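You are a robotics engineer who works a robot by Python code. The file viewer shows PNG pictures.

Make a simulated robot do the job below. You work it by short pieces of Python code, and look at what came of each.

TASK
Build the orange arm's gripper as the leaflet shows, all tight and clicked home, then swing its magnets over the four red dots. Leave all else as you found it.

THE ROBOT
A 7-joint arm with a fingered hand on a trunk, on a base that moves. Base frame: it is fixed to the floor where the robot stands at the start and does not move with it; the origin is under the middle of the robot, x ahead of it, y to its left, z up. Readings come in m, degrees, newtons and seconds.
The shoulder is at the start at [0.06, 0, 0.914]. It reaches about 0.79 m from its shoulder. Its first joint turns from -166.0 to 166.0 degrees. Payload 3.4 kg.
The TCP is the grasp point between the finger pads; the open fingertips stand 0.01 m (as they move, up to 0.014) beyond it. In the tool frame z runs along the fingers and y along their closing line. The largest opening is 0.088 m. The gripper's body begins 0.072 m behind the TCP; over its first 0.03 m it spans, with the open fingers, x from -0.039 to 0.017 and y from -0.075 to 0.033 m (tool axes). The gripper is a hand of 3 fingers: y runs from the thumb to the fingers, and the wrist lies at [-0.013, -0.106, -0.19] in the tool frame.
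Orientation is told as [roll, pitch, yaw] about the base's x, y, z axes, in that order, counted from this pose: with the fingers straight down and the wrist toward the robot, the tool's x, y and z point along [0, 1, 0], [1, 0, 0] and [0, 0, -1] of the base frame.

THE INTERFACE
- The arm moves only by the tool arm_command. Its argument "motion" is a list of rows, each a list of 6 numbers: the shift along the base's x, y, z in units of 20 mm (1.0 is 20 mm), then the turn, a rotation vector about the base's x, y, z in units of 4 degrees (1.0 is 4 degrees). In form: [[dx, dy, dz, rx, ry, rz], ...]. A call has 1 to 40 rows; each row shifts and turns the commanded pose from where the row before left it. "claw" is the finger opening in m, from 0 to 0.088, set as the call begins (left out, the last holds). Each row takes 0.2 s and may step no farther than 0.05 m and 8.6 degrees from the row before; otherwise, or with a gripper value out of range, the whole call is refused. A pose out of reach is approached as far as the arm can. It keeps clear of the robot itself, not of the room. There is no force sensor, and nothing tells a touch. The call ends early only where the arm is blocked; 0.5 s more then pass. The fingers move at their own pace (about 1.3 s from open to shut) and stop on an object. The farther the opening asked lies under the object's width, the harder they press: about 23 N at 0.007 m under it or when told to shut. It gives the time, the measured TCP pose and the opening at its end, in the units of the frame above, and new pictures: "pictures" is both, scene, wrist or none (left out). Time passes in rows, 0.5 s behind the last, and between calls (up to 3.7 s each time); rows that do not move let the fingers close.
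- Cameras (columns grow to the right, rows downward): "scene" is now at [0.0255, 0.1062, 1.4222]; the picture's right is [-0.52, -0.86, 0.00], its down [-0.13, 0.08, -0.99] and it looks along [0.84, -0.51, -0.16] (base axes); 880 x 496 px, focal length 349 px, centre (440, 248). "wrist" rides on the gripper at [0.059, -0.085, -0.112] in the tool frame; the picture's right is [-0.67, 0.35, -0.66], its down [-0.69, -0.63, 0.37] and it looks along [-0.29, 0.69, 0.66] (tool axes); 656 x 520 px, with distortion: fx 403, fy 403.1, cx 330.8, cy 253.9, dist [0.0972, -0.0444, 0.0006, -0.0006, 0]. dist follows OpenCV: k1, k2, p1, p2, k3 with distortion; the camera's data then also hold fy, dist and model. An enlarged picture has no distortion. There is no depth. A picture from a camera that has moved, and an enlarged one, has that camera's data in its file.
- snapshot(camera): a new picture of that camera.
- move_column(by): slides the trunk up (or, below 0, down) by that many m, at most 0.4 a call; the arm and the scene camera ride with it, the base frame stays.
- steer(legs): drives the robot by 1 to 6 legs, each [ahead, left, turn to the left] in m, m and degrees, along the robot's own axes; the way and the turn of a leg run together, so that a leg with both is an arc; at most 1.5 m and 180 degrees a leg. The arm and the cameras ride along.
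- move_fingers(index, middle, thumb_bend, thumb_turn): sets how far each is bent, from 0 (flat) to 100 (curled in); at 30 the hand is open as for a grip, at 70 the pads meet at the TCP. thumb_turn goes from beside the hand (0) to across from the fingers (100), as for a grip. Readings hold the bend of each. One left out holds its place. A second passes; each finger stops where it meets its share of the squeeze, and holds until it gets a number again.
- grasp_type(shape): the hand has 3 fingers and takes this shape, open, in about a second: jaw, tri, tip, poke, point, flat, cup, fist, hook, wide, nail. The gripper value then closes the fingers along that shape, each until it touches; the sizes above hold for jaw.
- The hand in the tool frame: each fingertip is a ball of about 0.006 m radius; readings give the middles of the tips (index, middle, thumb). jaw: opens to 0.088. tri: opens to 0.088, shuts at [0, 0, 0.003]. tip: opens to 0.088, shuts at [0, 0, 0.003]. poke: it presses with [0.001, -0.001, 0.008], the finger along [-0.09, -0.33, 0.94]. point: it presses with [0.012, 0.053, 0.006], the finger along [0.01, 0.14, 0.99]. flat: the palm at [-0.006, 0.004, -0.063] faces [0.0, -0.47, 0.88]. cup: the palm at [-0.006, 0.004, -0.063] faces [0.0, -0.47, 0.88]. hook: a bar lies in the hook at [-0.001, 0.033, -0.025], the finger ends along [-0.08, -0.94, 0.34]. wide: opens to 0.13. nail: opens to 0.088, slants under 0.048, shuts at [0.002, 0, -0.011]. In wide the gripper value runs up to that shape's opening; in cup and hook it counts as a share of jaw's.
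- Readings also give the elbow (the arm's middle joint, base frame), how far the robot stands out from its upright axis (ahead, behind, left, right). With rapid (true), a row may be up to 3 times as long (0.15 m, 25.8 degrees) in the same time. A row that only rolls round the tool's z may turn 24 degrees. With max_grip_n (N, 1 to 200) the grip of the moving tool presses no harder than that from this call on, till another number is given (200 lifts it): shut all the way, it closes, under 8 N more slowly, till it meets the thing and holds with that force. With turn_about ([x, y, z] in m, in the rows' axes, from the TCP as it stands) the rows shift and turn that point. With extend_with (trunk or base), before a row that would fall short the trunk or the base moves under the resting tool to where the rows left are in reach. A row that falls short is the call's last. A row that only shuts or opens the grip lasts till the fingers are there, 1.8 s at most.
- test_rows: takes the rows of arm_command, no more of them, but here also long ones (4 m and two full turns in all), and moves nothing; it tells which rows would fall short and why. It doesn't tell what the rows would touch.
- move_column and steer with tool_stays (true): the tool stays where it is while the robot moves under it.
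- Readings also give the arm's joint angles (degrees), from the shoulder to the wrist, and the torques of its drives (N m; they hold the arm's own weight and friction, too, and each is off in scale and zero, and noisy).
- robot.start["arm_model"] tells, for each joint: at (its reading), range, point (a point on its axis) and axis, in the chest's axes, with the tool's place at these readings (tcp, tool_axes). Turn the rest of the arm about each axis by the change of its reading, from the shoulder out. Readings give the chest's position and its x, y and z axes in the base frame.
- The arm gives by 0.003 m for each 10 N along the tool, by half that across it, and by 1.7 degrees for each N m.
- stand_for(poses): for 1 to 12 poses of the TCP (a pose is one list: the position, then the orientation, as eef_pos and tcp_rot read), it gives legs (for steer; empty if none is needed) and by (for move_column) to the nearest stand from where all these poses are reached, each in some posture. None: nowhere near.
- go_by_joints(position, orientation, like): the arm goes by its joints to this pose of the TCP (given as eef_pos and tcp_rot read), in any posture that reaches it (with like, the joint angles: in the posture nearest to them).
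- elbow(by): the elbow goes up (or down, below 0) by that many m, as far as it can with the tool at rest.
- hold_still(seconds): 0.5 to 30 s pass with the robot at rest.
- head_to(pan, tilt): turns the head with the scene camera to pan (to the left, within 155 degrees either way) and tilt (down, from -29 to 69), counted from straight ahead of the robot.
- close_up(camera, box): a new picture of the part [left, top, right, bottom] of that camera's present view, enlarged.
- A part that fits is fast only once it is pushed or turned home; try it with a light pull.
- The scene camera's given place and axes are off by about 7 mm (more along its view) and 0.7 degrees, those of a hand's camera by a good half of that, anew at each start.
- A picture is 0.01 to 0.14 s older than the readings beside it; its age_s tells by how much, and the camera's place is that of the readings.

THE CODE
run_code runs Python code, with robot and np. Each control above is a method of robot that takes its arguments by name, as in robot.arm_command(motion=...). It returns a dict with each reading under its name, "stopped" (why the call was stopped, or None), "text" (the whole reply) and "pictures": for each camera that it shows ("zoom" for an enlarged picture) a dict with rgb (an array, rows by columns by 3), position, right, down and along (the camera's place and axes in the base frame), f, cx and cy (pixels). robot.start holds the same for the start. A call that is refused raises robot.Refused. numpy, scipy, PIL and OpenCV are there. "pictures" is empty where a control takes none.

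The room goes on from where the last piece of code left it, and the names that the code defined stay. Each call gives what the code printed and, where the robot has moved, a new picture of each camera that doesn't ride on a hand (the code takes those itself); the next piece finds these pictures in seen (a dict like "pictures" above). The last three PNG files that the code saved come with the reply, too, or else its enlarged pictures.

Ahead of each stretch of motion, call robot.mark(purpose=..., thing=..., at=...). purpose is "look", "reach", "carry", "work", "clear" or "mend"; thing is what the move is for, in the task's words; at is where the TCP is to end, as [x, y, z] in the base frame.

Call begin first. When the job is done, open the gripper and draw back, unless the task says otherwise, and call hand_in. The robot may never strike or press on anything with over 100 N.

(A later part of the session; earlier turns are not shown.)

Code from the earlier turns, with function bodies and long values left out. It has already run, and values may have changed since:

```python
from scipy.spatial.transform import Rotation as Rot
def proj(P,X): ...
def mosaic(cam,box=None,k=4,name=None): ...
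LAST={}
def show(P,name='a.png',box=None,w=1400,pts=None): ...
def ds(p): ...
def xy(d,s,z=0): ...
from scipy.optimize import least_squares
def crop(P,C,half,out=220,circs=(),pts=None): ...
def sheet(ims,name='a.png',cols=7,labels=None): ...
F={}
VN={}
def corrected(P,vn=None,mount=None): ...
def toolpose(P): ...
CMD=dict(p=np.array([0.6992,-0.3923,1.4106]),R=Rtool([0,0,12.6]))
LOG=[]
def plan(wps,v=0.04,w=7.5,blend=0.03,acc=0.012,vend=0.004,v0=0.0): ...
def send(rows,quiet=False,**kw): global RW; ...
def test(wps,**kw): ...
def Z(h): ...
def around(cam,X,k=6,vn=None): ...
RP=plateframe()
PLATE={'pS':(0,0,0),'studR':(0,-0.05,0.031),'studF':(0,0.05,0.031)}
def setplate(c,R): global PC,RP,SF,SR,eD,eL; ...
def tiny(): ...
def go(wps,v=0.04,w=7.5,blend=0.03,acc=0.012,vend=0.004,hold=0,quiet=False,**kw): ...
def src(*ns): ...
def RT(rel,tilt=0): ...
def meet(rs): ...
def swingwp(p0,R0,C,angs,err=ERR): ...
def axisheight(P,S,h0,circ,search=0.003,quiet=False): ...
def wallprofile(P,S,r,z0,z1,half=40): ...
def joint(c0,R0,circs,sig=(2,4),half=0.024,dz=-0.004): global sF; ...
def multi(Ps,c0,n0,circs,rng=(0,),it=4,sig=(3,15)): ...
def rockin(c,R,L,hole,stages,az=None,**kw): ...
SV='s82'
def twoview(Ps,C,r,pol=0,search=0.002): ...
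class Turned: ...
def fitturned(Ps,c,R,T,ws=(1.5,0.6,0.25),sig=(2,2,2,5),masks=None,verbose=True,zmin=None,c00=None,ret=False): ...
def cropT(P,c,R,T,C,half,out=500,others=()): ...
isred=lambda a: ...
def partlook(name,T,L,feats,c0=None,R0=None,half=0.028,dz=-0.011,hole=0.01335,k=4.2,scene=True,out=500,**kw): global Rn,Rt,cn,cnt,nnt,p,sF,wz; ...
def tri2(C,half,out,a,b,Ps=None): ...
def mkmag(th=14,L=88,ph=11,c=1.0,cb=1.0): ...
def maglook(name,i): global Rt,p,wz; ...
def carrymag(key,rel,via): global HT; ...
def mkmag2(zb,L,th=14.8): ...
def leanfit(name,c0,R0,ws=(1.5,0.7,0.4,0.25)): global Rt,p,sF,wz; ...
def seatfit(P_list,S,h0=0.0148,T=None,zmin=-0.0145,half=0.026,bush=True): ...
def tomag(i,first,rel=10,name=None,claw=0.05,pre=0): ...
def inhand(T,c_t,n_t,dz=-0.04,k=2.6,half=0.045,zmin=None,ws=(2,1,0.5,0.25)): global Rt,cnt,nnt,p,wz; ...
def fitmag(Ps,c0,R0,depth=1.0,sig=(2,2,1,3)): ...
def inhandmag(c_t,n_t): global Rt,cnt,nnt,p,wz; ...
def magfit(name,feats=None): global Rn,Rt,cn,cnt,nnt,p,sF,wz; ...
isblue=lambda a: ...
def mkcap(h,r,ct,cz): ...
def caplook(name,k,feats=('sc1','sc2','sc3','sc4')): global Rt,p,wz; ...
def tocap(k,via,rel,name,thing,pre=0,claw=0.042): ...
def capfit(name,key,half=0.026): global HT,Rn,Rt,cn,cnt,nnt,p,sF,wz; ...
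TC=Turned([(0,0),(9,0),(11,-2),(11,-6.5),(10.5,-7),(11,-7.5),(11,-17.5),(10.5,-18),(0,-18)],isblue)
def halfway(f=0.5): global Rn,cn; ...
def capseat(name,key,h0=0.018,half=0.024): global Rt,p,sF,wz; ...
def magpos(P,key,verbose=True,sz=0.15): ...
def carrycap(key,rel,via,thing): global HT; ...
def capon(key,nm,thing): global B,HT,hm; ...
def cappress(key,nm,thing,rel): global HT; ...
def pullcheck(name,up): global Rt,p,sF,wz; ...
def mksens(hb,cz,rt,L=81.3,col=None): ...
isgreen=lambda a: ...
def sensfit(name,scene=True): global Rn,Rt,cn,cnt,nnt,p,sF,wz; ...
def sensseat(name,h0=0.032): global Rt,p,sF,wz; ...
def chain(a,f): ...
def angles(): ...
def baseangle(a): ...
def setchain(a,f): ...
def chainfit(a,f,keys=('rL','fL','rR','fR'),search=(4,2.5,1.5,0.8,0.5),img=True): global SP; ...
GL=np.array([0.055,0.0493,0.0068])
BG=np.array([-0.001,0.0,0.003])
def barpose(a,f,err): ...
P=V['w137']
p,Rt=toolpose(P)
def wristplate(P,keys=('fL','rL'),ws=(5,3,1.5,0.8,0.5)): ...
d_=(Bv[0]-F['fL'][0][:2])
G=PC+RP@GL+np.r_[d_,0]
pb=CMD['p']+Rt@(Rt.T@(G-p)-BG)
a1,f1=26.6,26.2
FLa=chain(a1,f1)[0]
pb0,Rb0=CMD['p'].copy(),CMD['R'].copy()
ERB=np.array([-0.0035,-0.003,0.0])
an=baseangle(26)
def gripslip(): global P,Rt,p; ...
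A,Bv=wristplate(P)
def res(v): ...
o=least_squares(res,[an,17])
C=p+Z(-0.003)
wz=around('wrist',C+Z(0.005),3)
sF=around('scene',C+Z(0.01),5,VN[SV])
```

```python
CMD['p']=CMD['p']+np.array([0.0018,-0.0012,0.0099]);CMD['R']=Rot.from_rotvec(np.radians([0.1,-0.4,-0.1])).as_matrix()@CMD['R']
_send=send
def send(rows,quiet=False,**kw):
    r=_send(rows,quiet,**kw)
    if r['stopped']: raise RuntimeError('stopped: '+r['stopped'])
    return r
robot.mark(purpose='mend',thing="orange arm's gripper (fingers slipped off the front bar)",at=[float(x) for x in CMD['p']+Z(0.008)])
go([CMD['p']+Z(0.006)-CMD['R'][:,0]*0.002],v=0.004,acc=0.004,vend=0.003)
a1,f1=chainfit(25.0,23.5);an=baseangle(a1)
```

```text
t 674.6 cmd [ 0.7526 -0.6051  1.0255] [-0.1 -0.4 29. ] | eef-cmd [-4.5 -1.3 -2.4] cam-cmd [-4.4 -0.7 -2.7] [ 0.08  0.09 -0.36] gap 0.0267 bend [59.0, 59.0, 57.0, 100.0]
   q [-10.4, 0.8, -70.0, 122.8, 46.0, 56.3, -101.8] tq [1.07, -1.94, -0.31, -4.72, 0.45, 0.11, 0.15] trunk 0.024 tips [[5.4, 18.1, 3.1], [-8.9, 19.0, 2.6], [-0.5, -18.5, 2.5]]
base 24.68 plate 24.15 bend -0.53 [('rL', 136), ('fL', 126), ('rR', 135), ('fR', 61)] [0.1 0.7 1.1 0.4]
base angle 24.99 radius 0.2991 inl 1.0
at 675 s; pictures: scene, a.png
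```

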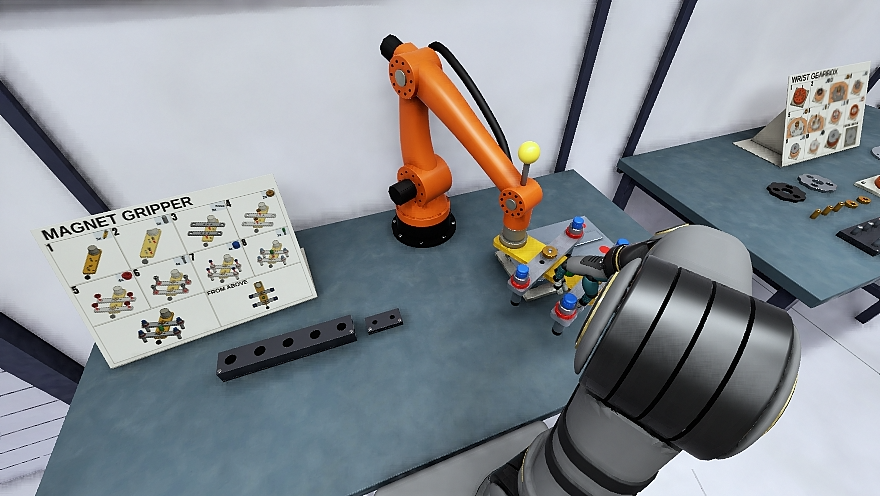

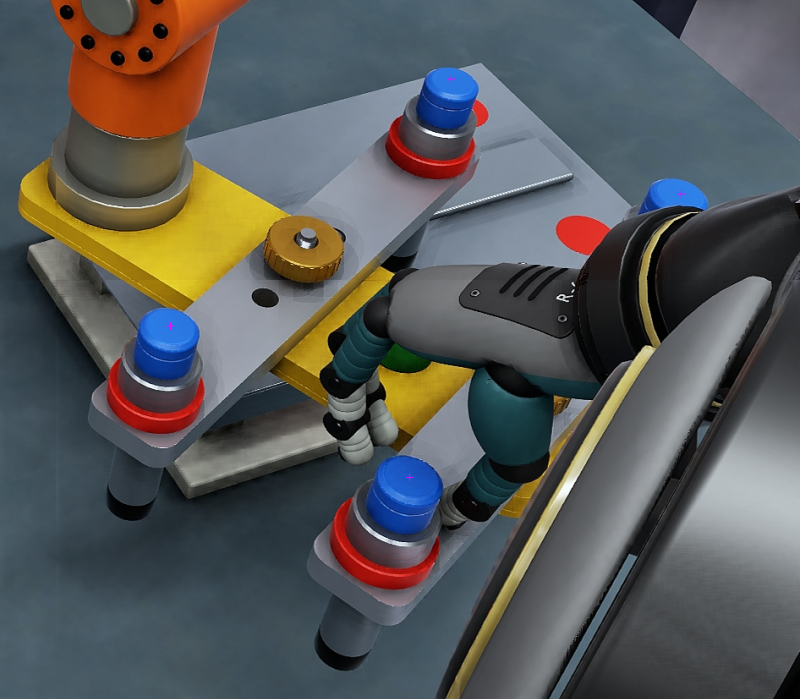

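```python
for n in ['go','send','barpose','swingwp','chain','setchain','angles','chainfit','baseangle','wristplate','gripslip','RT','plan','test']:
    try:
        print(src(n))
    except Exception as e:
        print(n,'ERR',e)
print(CMD)
print(GL,BG)
s=robot.snapshot(camera='scene')
w=robot.snapshot(camera='wrist')
from PIL import Image
Image.fromarray(s['pictures']['scene']['rgb']).save('a.png')
Image.fromarray(w['pictures']['wrist']['rgb']).save('b.png')
print(w['text'])
```

```text
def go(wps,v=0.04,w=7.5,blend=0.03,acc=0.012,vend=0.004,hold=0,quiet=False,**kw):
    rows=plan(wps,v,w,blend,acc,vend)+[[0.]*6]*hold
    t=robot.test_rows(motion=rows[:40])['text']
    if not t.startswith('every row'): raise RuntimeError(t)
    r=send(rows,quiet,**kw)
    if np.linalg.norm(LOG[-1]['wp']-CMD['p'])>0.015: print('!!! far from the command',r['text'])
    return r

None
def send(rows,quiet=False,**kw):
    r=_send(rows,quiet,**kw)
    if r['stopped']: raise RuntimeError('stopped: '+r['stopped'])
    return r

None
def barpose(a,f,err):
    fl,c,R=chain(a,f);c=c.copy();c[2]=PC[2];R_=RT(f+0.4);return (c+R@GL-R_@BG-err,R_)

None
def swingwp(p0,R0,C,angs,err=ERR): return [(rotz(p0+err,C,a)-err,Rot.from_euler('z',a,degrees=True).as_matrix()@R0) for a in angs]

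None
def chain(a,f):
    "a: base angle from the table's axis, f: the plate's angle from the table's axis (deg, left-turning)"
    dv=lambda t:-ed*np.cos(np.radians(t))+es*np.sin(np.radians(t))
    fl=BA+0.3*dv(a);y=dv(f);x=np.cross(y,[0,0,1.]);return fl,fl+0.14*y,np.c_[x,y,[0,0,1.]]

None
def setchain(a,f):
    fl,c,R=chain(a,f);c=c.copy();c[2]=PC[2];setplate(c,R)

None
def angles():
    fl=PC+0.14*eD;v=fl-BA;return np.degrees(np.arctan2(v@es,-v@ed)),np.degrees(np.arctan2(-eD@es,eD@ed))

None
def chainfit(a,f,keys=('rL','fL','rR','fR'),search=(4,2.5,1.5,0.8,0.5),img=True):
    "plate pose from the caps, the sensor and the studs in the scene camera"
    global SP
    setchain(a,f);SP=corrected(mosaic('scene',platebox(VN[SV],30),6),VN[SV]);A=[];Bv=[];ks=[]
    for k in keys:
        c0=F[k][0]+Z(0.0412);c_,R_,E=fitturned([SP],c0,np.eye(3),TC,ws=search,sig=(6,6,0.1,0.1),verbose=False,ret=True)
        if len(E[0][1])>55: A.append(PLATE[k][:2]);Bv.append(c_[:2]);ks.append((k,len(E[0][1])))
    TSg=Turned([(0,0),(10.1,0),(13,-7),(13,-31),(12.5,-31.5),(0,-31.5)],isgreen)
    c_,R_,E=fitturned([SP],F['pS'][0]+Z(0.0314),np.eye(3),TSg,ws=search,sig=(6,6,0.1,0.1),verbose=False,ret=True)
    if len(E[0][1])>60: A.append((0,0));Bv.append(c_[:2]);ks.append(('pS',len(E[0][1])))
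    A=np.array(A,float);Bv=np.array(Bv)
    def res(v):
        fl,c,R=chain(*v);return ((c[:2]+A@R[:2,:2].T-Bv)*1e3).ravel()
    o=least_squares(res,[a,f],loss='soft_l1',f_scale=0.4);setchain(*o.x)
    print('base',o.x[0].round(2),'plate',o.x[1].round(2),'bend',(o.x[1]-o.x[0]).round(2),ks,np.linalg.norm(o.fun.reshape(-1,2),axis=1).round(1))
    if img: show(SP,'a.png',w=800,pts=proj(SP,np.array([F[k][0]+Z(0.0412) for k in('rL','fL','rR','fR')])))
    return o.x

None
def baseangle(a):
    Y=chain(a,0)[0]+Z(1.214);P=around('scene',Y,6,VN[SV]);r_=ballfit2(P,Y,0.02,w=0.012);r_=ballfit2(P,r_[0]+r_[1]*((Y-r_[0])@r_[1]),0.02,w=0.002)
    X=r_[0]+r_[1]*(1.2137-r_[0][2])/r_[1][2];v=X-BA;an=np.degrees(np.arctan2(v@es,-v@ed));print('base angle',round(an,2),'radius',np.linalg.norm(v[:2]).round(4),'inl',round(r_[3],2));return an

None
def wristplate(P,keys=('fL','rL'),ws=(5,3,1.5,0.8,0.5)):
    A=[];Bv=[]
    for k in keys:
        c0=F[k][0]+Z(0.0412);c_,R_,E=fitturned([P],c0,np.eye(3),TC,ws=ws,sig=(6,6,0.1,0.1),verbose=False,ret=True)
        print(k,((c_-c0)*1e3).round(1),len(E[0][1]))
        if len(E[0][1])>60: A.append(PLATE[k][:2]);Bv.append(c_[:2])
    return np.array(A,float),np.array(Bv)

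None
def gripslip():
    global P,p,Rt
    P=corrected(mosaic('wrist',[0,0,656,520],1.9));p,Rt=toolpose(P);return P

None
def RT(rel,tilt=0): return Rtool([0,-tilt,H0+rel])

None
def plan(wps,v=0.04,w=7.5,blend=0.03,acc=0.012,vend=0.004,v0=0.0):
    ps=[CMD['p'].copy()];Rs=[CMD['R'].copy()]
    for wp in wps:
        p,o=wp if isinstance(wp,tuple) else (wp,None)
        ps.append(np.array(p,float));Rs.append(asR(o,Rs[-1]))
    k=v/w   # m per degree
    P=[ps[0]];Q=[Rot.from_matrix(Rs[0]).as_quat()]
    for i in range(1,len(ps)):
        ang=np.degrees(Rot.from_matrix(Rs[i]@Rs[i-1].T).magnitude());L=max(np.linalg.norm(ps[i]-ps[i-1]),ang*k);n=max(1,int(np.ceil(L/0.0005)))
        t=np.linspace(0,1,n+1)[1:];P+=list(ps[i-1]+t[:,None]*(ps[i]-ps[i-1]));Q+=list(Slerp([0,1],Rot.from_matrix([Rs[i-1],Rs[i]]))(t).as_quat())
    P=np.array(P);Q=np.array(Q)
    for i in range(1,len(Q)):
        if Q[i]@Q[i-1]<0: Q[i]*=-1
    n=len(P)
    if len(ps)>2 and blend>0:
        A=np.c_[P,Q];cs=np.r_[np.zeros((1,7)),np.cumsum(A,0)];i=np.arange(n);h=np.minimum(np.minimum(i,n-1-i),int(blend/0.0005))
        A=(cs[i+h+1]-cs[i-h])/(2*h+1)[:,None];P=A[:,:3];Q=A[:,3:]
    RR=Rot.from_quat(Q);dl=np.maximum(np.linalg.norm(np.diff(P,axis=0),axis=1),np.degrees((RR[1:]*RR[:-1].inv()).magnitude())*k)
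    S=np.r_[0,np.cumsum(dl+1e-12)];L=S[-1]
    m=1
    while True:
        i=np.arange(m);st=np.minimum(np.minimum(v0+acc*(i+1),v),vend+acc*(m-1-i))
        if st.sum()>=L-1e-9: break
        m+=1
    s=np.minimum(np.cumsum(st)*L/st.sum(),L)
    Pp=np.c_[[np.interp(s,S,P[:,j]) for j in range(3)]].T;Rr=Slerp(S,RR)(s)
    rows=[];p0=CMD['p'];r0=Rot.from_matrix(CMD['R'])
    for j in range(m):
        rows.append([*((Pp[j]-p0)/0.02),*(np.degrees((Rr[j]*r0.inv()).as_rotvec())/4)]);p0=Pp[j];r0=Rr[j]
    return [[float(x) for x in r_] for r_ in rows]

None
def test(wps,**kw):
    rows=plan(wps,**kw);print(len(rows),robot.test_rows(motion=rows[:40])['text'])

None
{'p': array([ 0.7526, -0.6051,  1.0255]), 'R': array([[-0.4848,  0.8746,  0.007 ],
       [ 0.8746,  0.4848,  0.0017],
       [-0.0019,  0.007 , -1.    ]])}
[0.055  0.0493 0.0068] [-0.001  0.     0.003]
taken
at 675 s; pictures: a.png, b.png
```

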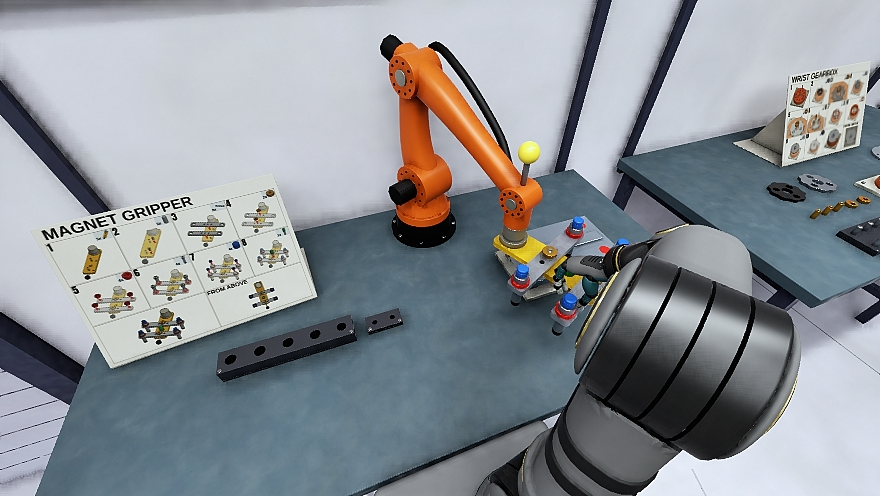

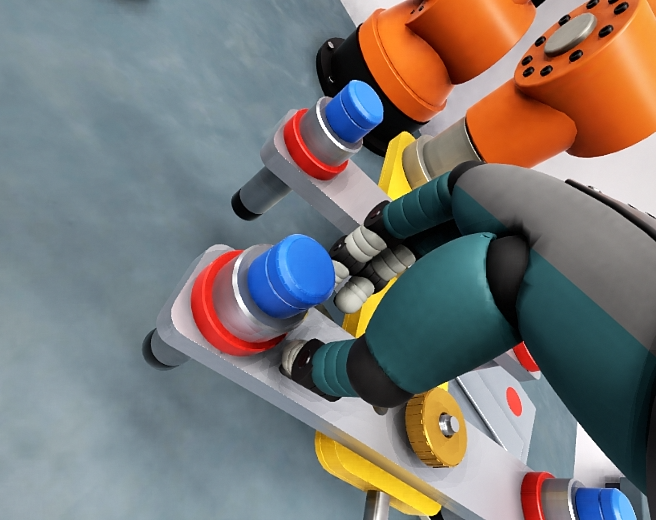

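```python
P=gripslip()
Image.fromarray(P['rgb']).save('a.png')
z=robot.close_up(camera='wrist',box=[240,200,460,440])
Image.fromarray(z['pictures']['zoom']['rgb']).save('b.png')
z=robot.close_up(camera='scene',box=[30,170,330,370])
Image.fromarray(z['pictures']['zoom']['rgb']).save('c.png')
print(p,Rt)
print(angles(),PC,RP)
print(PLATE)
print(LAST['text'])
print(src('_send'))
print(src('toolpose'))
```

```text
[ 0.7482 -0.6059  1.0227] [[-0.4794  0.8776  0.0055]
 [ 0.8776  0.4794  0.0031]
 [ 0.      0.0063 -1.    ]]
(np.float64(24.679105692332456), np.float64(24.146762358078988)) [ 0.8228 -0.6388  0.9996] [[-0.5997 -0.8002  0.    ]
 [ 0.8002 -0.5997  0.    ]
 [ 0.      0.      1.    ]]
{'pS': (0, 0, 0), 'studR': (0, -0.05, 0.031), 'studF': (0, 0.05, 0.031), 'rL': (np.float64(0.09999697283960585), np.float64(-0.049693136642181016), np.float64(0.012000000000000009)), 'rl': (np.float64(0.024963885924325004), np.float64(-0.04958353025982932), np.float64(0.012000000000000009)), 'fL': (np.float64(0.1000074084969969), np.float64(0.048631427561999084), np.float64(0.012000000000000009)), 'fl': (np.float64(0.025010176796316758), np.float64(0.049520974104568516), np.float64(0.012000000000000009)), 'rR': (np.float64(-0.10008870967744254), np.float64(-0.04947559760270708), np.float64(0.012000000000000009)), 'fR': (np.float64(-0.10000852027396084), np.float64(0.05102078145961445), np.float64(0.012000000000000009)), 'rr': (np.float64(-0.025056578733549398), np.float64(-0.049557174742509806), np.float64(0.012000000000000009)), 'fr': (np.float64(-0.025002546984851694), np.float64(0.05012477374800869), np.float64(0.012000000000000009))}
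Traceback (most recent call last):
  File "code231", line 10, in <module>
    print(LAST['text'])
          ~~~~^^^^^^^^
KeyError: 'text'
at 675 s; pictures: a.png, b.png, c.png
```

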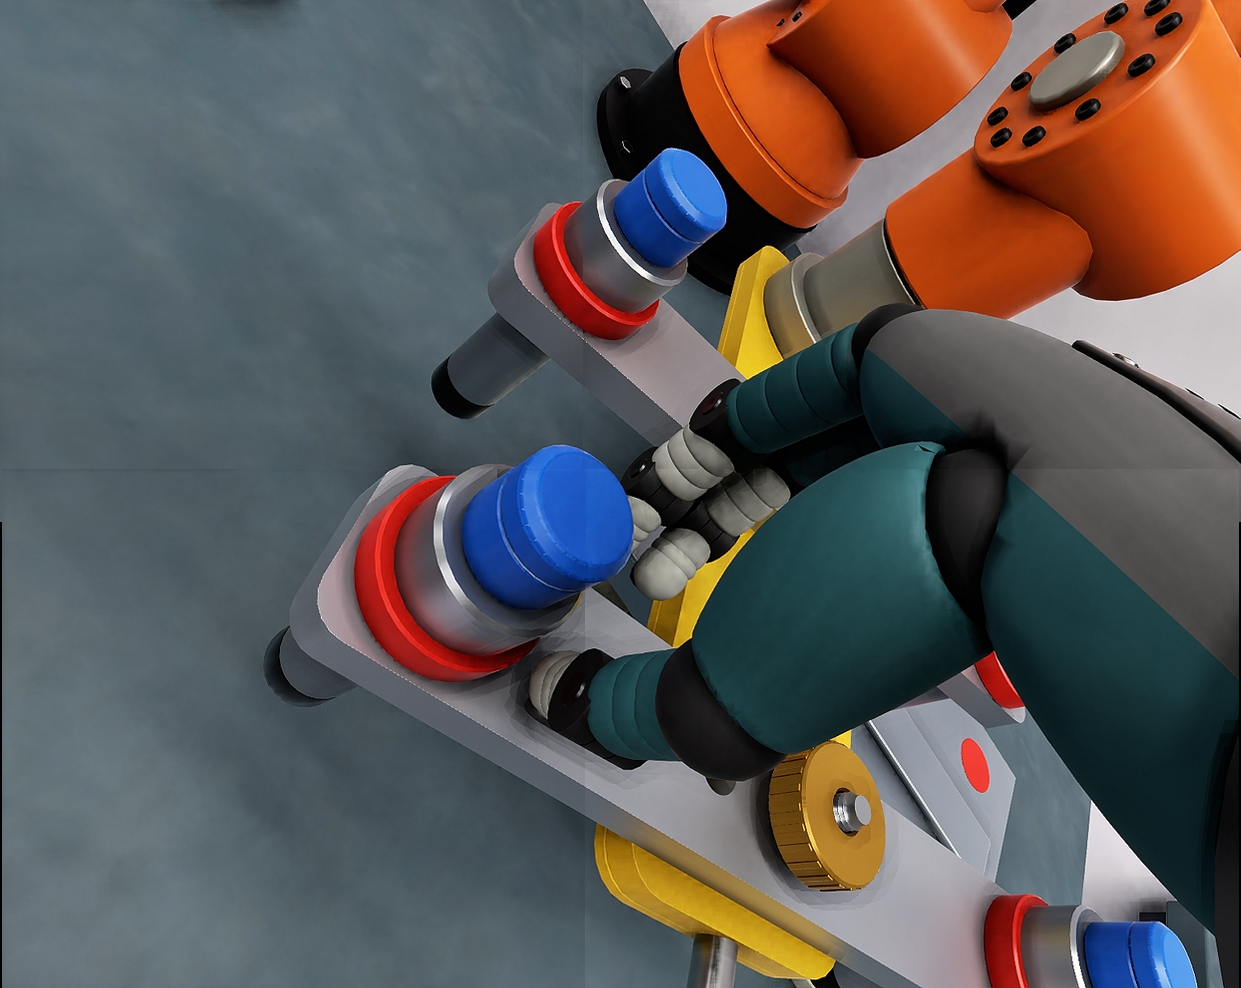

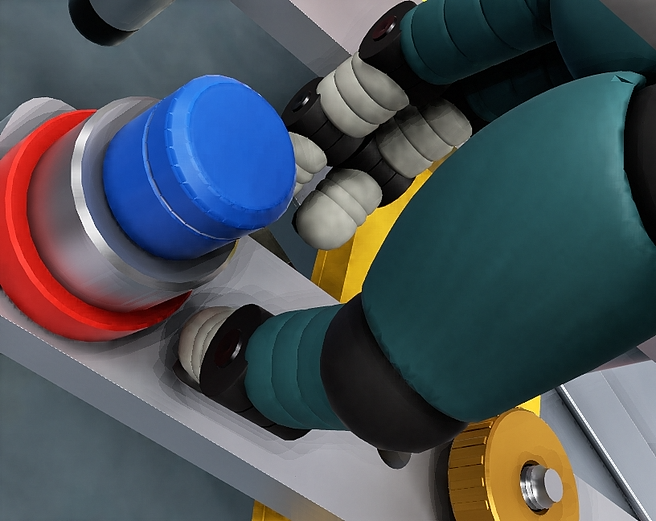

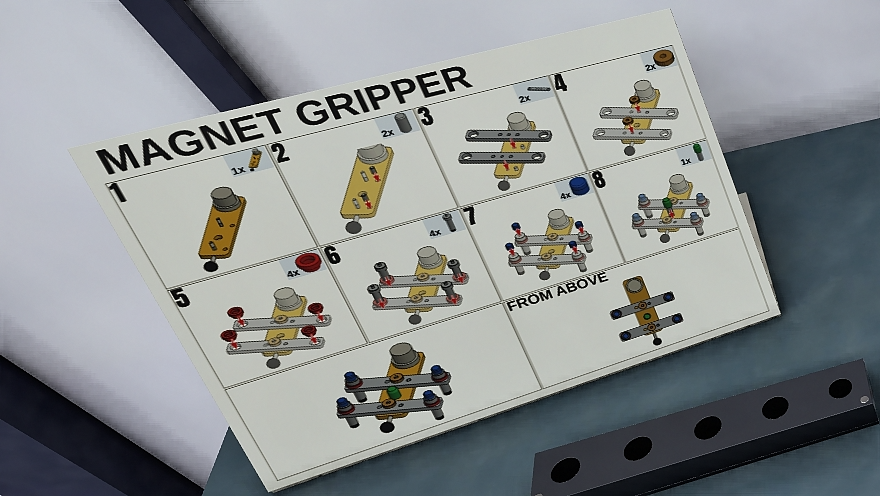

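```python
print(LAST.keys())
r=LAST['r'] if 'r' in LAST else None
print(r['text'] if r else LAST)
print('local tcp',RP.T@(p-PC))
print(LOG[-1].keys())
A,Bv=wristplate(P)
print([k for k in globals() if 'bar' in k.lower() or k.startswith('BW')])
# project bar outline candidates
pts=[]
for hw in (0.018,0.02):
    for x in np.linspace(0.03,0.11,9):
        for sgn in(-1,1): pts.append(PC+RP@np.array([x,0.0493+sgn*hw,0.012]))
show(P,'a.png',w=1200,pts=proj(P,np.array(pts)))
```

```text
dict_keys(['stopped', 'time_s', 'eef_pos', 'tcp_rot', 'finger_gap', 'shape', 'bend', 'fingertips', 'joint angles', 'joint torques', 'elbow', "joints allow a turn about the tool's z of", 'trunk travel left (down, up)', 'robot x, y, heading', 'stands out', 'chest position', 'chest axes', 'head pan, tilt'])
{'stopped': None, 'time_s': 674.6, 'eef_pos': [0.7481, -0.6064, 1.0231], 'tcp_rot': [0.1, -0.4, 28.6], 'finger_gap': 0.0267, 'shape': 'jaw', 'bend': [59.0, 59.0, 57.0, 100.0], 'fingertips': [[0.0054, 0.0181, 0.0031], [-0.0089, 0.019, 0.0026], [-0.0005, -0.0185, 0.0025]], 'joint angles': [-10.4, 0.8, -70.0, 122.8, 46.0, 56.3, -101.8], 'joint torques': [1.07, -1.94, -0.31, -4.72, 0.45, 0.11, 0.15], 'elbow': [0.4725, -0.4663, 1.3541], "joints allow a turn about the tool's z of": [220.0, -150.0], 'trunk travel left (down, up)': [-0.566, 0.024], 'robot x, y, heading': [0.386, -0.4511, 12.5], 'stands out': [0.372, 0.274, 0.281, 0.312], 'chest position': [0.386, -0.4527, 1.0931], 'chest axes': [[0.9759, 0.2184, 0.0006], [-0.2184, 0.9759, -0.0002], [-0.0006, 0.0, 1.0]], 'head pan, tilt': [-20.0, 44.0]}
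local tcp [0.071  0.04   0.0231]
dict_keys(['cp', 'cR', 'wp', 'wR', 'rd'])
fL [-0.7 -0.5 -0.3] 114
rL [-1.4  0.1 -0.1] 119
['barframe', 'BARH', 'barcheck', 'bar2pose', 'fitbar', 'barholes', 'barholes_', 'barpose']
at 675 s; pictures: a.png
```

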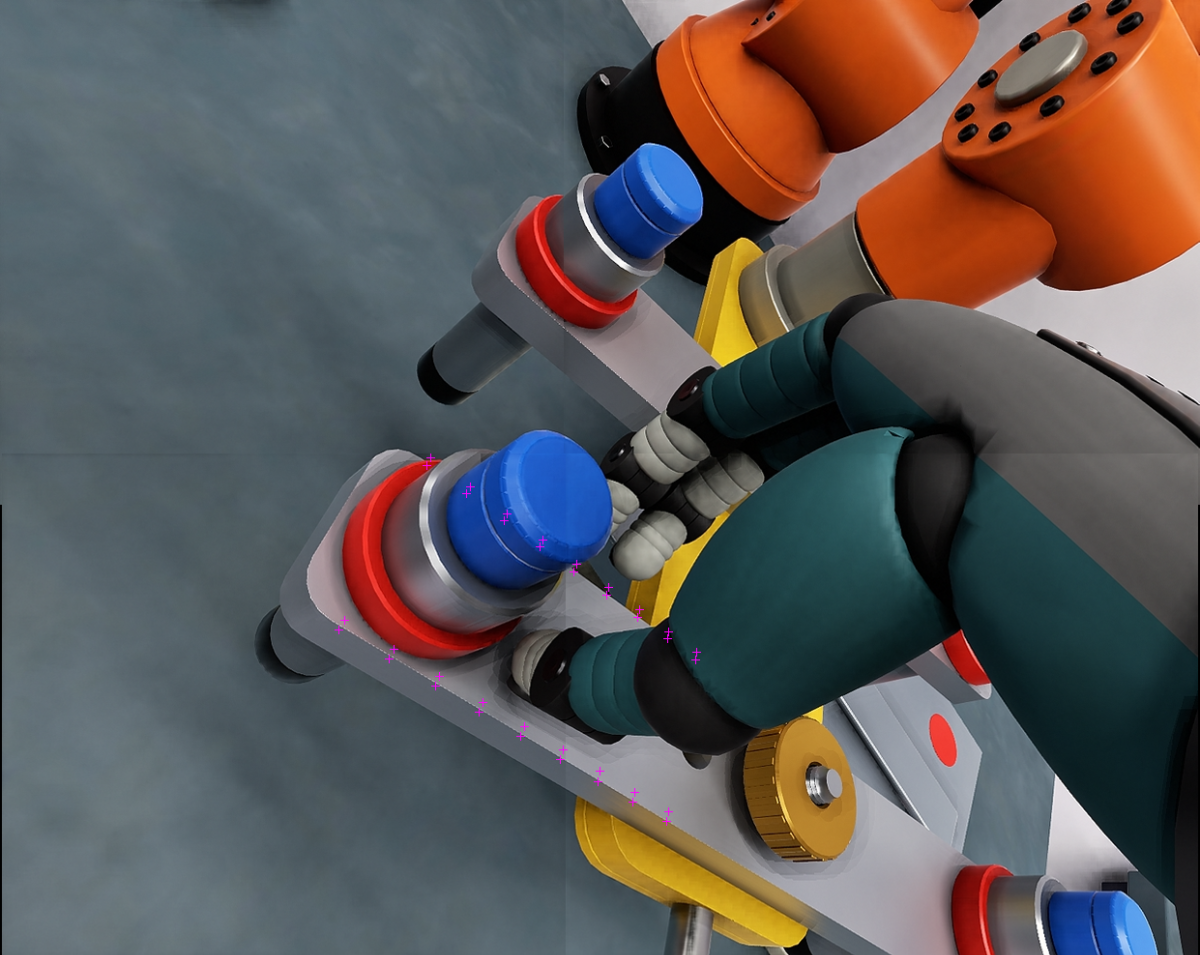

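```python
a0,f0=angles()
err=p-CMD['p'];print(err)
SH=xy(-0.124,0.698,1.092)
GL=np.array([0.062,0.0493,-0.0016])
def bp(a,f,rel,err,dy=0.0,dx=0.0):
    fl,c,R=chain(a,f);c=c.copy();c[2]=PC[2];return (c+R@(GL+[dx,dy,0])-err,RT(rel))
def wd(wp): return np.linalg.norm(wp[0]+err+wp[1]@np.array([-0.013,-0.106,-0.19])-SH)
for a,f,rel in [(a0,f0,21),(a0,18,19),(a0,12,16),(a0,6,14),(a0,2,12),(28,0,11),(35,-.35,8),(45,-.35,5),(55,-.35,2),(64.57,-.35,0)]:
    w_=bp(a,f,rel,err);print(a,f,rel,ds(w_[0]).round(3),round(wd(w_),3))
g=bp(a0,f0,21,err)
wps=[(CMD['p']+Z(0.005)+RP@np.array([-0.005,0.002,0]),CMD['R']),(g[0]+Z(0.029),g[1])]
test(wps+[g],v=0.008,acc=0.004,blend=0.004)
tiny()
```

```text
[-0.0044 -0.0007 -0.0027]
24.679105692332456 24.146762358078988 21 [0.135 0.941 1.001] 0.347
24.679105692332456 18 19 [0.133 0.919 1.001] 0.325
24.679105692332456 12 16 [0.135 0.898 1.001] 0.303
24.679105692332456 6 14 [0.138 0.878 1.001] 0.286
24.679105692332456 2 12 [0.141 0.864 1.001] 0.274
28 0 11 [0.151 0.873 1.001] 0.285
35 -0.35 8 [0.171 0.903 1.001] 0.314
45 -0.35 5 [0.204 0.943 1.001] 0.359
55 -0.35 2 [0.244 0.977 1.001] 0.404
64.57 -0.35 0 [0.287 1.002 1.001] 0.448
7 every row is in reach
fingertips at the last pose, as now bent (base frame): [[0.759, -0.605, 0.995], [0.767, -0.616, 0.995], [0.73, -0.63, 0.996]]
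at 675 s; pictures: scene, t.png
```

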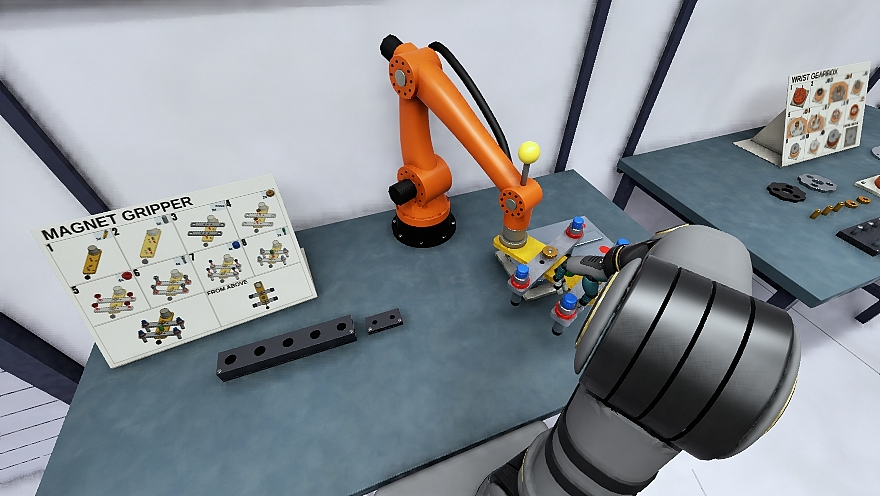

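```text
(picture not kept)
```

```python
robot.mark(purpose='reach',thing="gripper's front bar",at=[float(x) for x in g[0]+err])
r=go(wps,v=0.005,acc=0.003,blend=0.004,claw=0.058)
P=gripslip();print('local',RP.T@(p-PC),r['fingertips'],r['finger_gap'])
Image.fromarray(P['rgb']).save('a.png')
loc=RP.T@(p-PC)
if abs(loc[0]-0.062)<0.003 and abs(loc[1]-0.0493)<0.004 and r['finger_gap']>0.054:
    r=go([g],v=0.009,acc=0.004)
    P=gripslip();print('local',RP.T@(p-PC),r['fingertips'],r['finger_gap'],r['joint torques'])
    Image.fromarray(P['rgb']).save('b.png')
```

```text
t 675.9 cmd [ 0.7505 -0.618   1.0298] [ 0.   0.  33.7] | eef-cmd [-4.4 -2.3 -3.6] cam-cmd [-3.7 -2.9 -2.8] [ 0.21  0.04 -0.1 ] gap 0.0559 bend [44.0, 44.0, 46.0, 99.0]
   q [-4.8, 9.4, -69.5, 118.1, 51.4, 66.4, -110.3] tq [1.16, -3.35, -0.86, -5.31, 0.48, 0.16, 0.14] trunk 0.024 tips [[3.9, 35.8, 2.6], [-9.4, 35.4, 3.1], [0.2, -36.3, 2.1]]
local [0.0598 0.05   0.0274] [[0.0039, 0.0358, 0.0026], [-0.0094, 0.0354, 0.0031], [0.0002, -0.0363, 0.0021]] 0.0559
t 677.3 cmd [ 0.7505 -0.618   1.0008] [ 0.   0.  33.7] | eef-cmd [-3.9 -1.1 -2.7] cam-cmd [-4.9 -0.7 -3.3] [ 0.28 -0.02 -0.02] gap 0.0559 bend [44.0, 44.0, 46.0, 99.0]
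   q [-1.0, 15.7, -67.2, 120.5, 58.5, 66.5, -117.6] tq [0.59, -4.17, -1.4, -4.43, 0.41, 0.08, 0.14] trunk 0.024 tips [[3.9, 35.8, 2.6], [-9.4, 35.4, 3.1], [0.2, -36.3, 2.1]]
local [ 0.0623  0.0498 -0.0021] [[0.0039, 0.0358, 0.0026], [-0.0094, 0.0354, 0.0031], [0.0002, -0.0363, 0.0021]] 0.0559 [0.59, -4.17, -1.4, -4.43, 0.41, 0.08, 0.14]
at 677 s; pictures: scene, a.png, b.png
```

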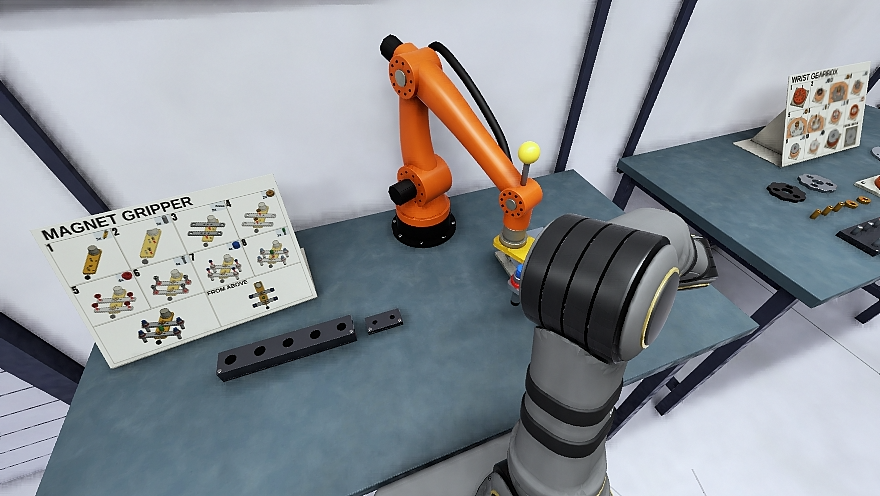

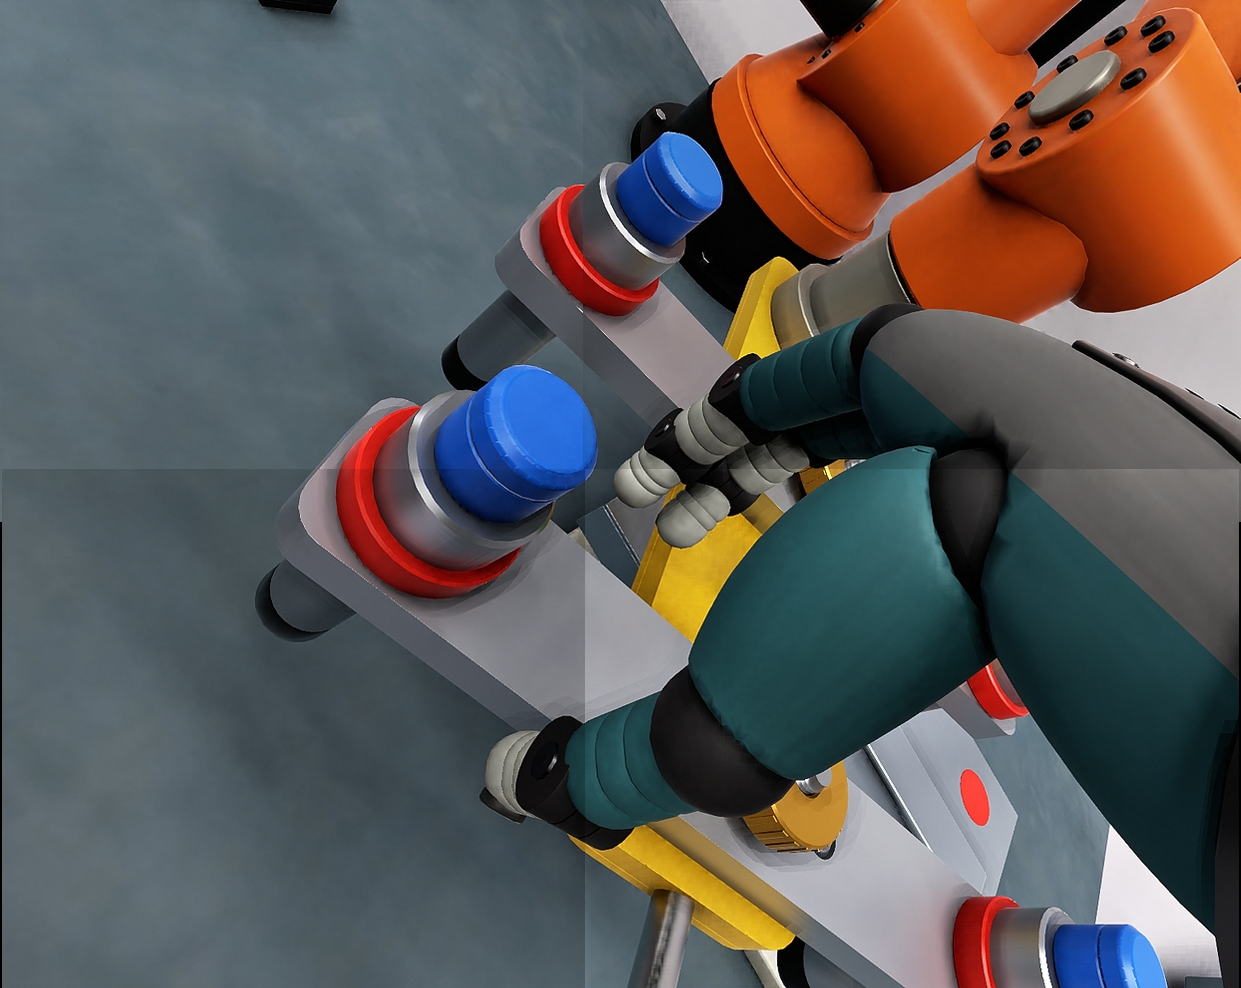

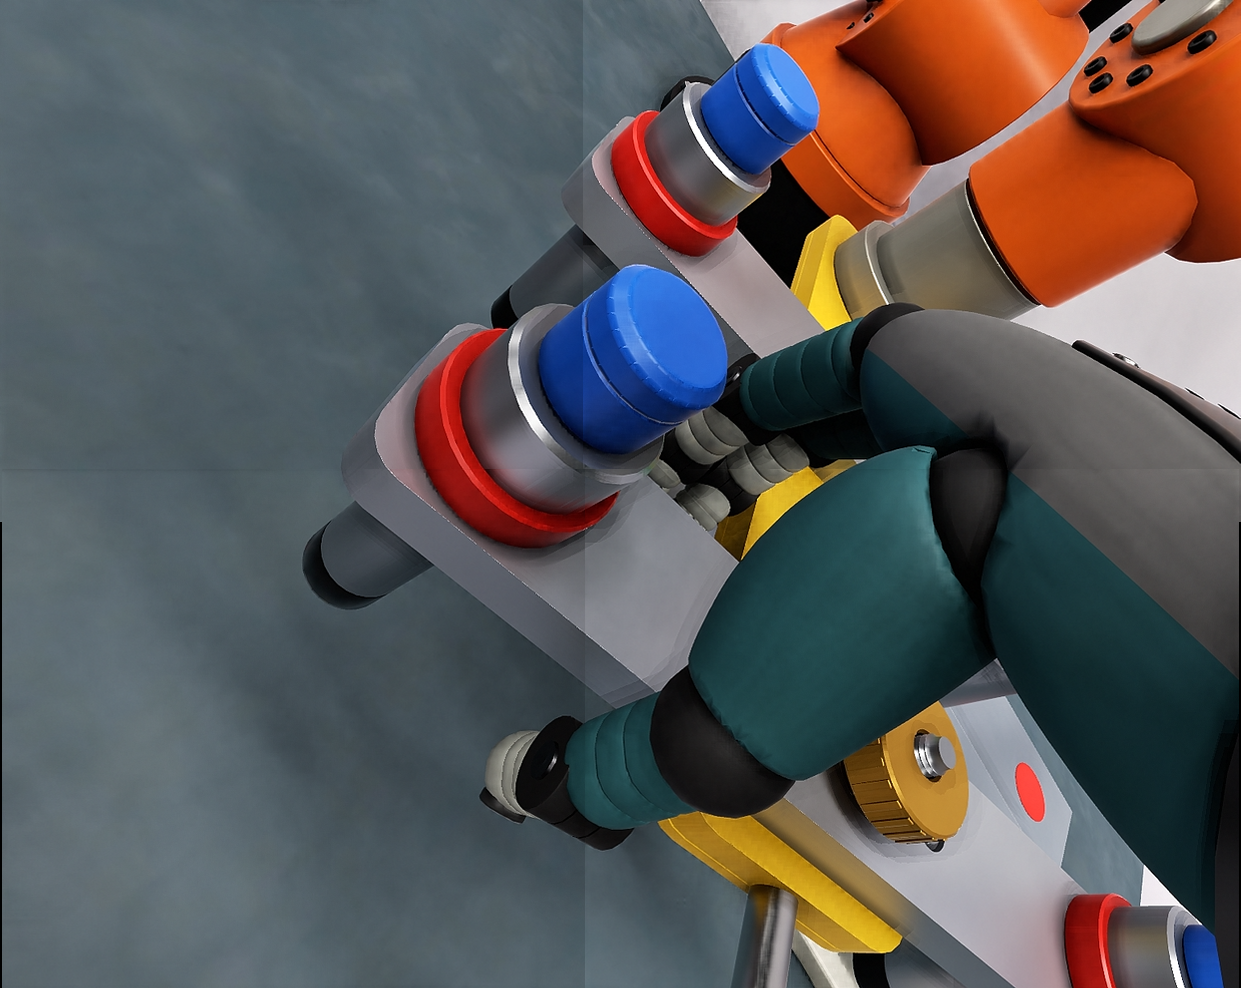

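```python
err=p-CMD['p']
def state(a,f):
    "measure base angle (scene) and plate pose (wrist)"
    global P
    try: a=baseangle(a)-0.3
    except Exception as e: print('base?',e)
    P=gripslip()
    # plate angle from the hand's place first
    best=None
    for ff in (f,f+1.5,f-1.5,f+3,f+4.5,f+6):
        setchain(a,ff);c0=F['fL'][0]+Z(0.0412)
        c_,R_,E=fitturned([P],c0,np.eye(3),TC,ws=(5,3,1.5,0.8,0.5),sig=(6,6,0.1,0.1),verbose=False,ret=True)
        n=len(E[0][1])
        if best is None or n>best[0]: best=(n,ff,c_)
        if n>100: break
    c_=best[2]
    def res(v):
        fl,c,R=chain(*v);return np.r_[((c+R@np.array([*PLATE['fL'][:2],0]))[:2]-c_[:2])*1e3,(v[0]-a)*5]
    o=least_squares(res,[a,best[1]]);setchain(*o.x)
    A,Bv=wristplate(P)
    def res2(v):
        fl,c,R=chain(*v);return np.r_[((c[:2]+A@R[:2,:2].T-Bv)*1e3).ravel(),(v[0]-a)*5]
    o=least_squares(res2,o.x);setchain(*o.x)
    print('base %.2f plate %.2f bend %.2f'%(o.x[0],o.x[1],o.x[1]-o.x[0]),'res',o.fun.round(1),'local tcp',RP.T@(p-PC))
    show(P,'a.png',w=1000,pts=proj(P,np.array([F[k][0]+Z(0.0412) for k in('rL','fL')])))
    return o.x
a0,f0=state(24.7,24.15)
print(err)
```

```text
base angle 24.98 radius 0.2991 inl 1.0
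fL [-0.6 -0.1 -0.2] 110
rL [-0.4  1.  -0.1] 119
base 24.57 plate 24.12 bend -0.45 res [ 0.4  0.5  0.2 -0.7 -0.6] local tcp [ 0.0617  0.0498 -0.0021]
[-0.0049 -0.0007 -0.0033]
at 677 s; pictures: a.png
```

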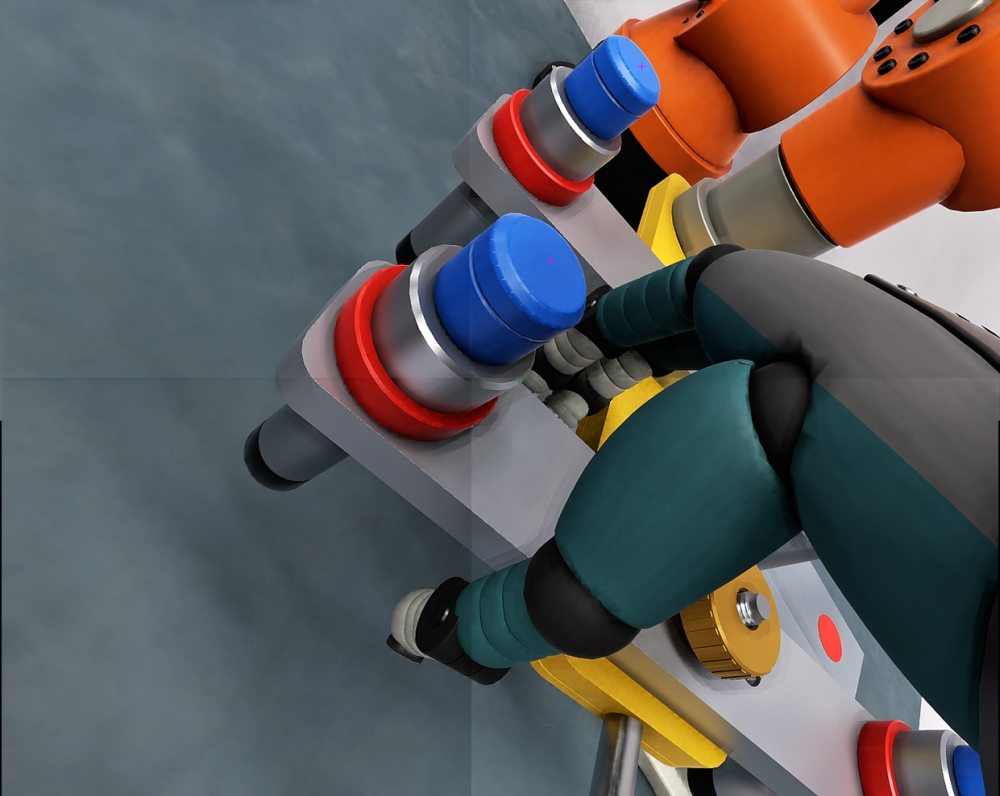

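```python
tq0=np.array(LAST['joint torques'])
wps=[bp(a0,f0,21,err,dy=-0.001)]
robot.mark(purpose='work',thing="turn the gripper on its flange",at=[float(x) for x in bp(a0,f0-7,18.5,err,dy=-0.004)[0]+err])
rows0=[[0.]*6]*2
wps=[bp(a0,f0,21,err,dy=-0.004)]+[bp(a0,f0-d,21-d*0.36,err,dy=-0.004) for d in (2,4,7)]
rows=rows0+plan(wps,v=0.004,acc=0.002,blend=0.003,vend=0.002)
r=send(rows,claw=0.034)
a1,f1=state(a0,f0-7)
```

```text
t 680.4 cmd [ 0.7478 -0.592   1.0013] [ 0.   0.  31.2] | eef-cmd [-5.9 -2.8 -3.3] cam-cmd [-5.5 -3.  -3.3] [ 0.45 -0.14 -0.37] gap 0.0393 bend [55.0, 55.0, 48.0, 100.0]
   q [-10.3, 4.5, -70.4, 126.9, 51.7, 56.1, -109.8] tq [-0.67, -3.81, 1.03, -6.09, 1.41, 0.7, 0.28] trunk 0.024 tips [[5.0, 23.0, 3.2], [-9.5, 23.2, 4.1], [0.3, -29.9, 2.8]]
base angle 24.85 radius 0.2991 inl 1.0
fL [-0.7 -0.1 -0. ] 14
rL [ 2.2 -3.2  0.3] 118
base 24.77 plate 23.13 bend -1.64 res [-1.4  0.3  1.1] local tcp [ 0.0808  0.0396 -0.0016]
at 682 s; pictures: scene, a.png
```

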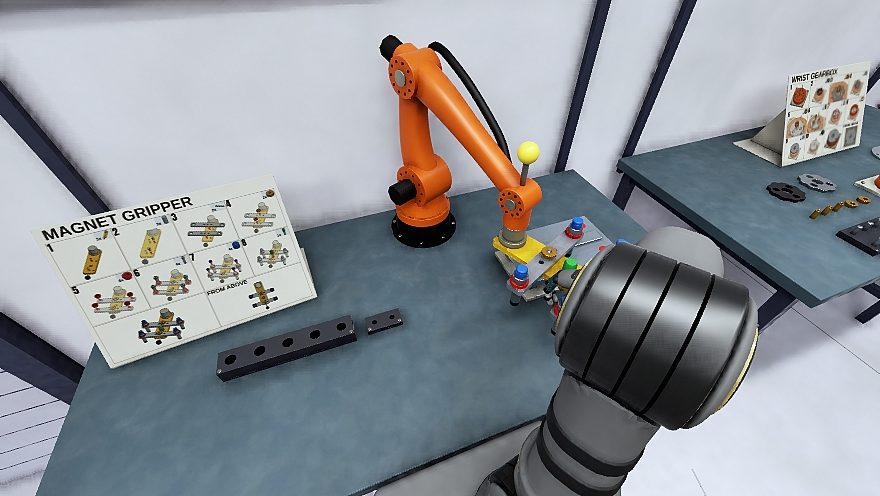

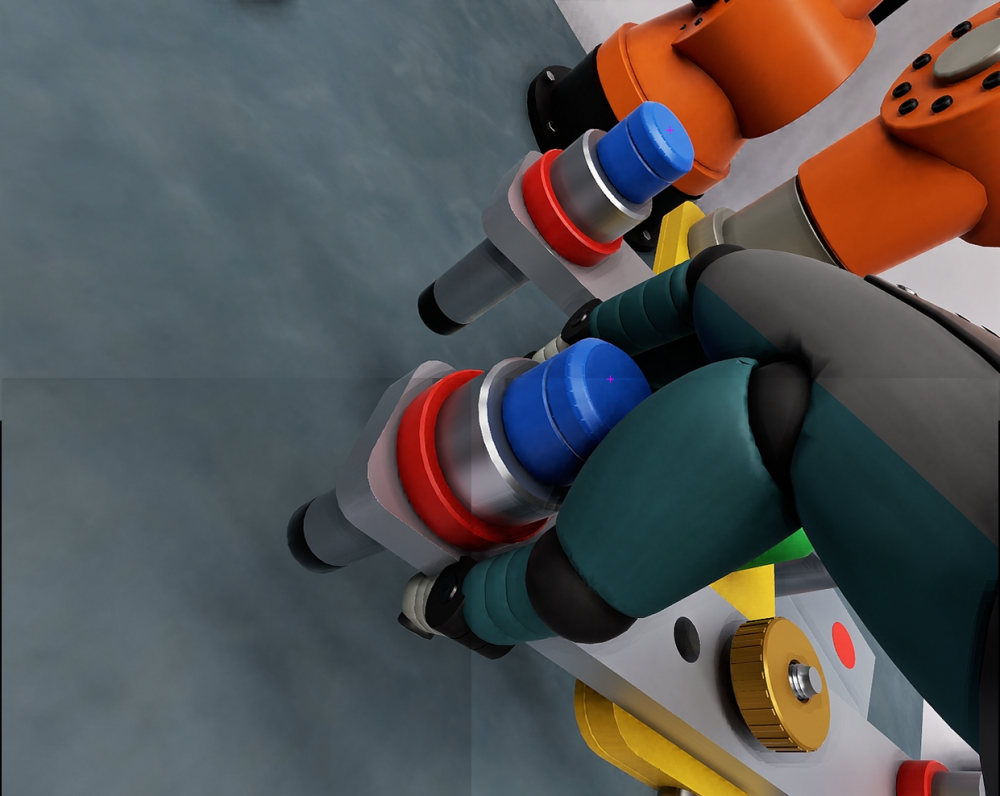

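```python
import types
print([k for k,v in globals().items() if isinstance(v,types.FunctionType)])
z=robot.close_up(camera='wrist',box=[200,180,480,440])
Image.fromarray(z['pictures']['zoom']['rgb']).save('b.png')
print(robot.start['arm_model'])
print(len(LOG),LOG[-1]['rd'])
```

```text
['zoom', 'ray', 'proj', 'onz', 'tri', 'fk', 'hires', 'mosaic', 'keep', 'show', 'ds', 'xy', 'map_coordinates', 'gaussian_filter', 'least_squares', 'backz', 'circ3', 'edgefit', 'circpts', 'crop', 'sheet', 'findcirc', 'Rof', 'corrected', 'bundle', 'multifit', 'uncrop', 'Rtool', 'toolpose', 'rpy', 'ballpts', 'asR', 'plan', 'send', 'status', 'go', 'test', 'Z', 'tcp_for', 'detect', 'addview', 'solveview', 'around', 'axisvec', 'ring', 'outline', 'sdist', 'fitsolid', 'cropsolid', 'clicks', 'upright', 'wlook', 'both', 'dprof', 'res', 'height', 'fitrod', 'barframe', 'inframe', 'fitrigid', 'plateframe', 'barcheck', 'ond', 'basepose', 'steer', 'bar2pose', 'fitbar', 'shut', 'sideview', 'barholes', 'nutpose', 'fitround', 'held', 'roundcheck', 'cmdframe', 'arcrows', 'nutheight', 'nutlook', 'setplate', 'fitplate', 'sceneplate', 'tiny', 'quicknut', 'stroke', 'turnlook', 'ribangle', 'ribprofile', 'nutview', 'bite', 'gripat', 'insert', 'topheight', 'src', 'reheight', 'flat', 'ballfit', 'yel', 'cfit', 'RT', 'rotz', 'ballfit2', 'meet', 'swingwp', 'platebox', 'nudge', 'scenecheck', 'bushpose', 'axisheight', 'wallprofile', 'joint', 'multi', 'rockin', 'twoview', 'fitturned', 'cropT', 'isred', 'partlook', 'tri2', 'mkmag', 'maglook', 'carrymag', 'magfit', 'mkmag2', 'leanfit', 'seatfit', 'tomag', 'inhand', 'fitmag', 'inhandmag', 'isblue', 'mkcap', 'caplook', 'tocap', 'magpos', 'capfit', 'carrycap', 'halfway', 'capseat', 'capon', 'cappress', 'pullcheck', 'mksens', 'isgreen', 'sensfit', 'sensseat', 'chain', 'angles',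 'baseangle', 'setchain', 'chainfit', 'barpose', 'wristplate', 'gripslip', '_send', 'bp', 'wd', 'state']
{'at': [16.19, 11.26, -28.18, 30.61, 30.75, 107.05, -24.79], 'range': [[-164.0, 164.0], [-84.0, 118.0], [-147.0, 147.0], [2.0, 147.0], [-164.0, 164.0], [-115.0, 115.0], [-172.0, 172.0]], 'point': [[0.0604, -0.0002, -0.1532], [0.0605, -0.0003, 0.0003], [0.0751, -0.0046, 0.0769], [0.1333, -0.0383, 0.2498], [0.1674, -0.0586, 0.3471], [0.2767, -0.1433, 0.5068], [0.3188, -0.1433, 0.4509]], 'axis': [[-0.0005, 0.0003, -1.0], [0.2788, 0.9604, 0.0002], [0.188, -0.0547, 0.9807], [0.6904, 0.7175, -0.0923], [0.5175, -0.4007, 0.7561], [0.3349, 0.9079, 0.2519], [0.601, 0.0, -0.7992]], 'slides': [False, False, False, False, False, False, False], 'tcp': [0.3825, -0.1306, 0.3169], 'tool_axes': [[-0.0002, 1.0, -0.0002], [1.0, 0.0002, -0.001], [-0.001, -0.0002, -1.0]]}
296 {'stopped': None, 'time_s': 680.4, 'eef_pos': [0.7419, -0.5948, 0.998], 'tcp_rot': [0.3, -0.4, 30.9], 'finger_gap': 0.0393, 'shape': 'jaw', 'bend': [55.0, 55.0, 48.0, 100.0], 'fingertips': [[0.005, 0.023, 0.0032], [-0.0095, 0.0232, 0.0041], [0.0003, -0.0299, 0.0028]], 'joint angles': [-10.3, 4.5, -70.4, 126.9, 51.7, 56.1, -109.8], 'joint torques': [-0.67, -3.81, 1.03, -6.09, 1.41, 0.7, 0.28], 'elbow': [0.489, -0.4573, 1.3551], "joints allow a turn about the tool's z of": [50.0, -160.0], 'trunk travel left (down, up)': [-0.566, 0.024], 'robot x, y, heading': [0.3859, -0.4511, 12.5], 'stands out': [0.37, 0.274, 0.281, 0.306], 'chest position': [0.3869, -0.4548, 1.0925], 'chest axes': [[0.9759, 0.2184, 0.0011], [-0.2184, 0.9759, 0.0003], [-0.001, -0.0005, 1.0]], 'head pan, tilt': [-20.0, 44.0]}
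at 685 s; pictures: b.png
```

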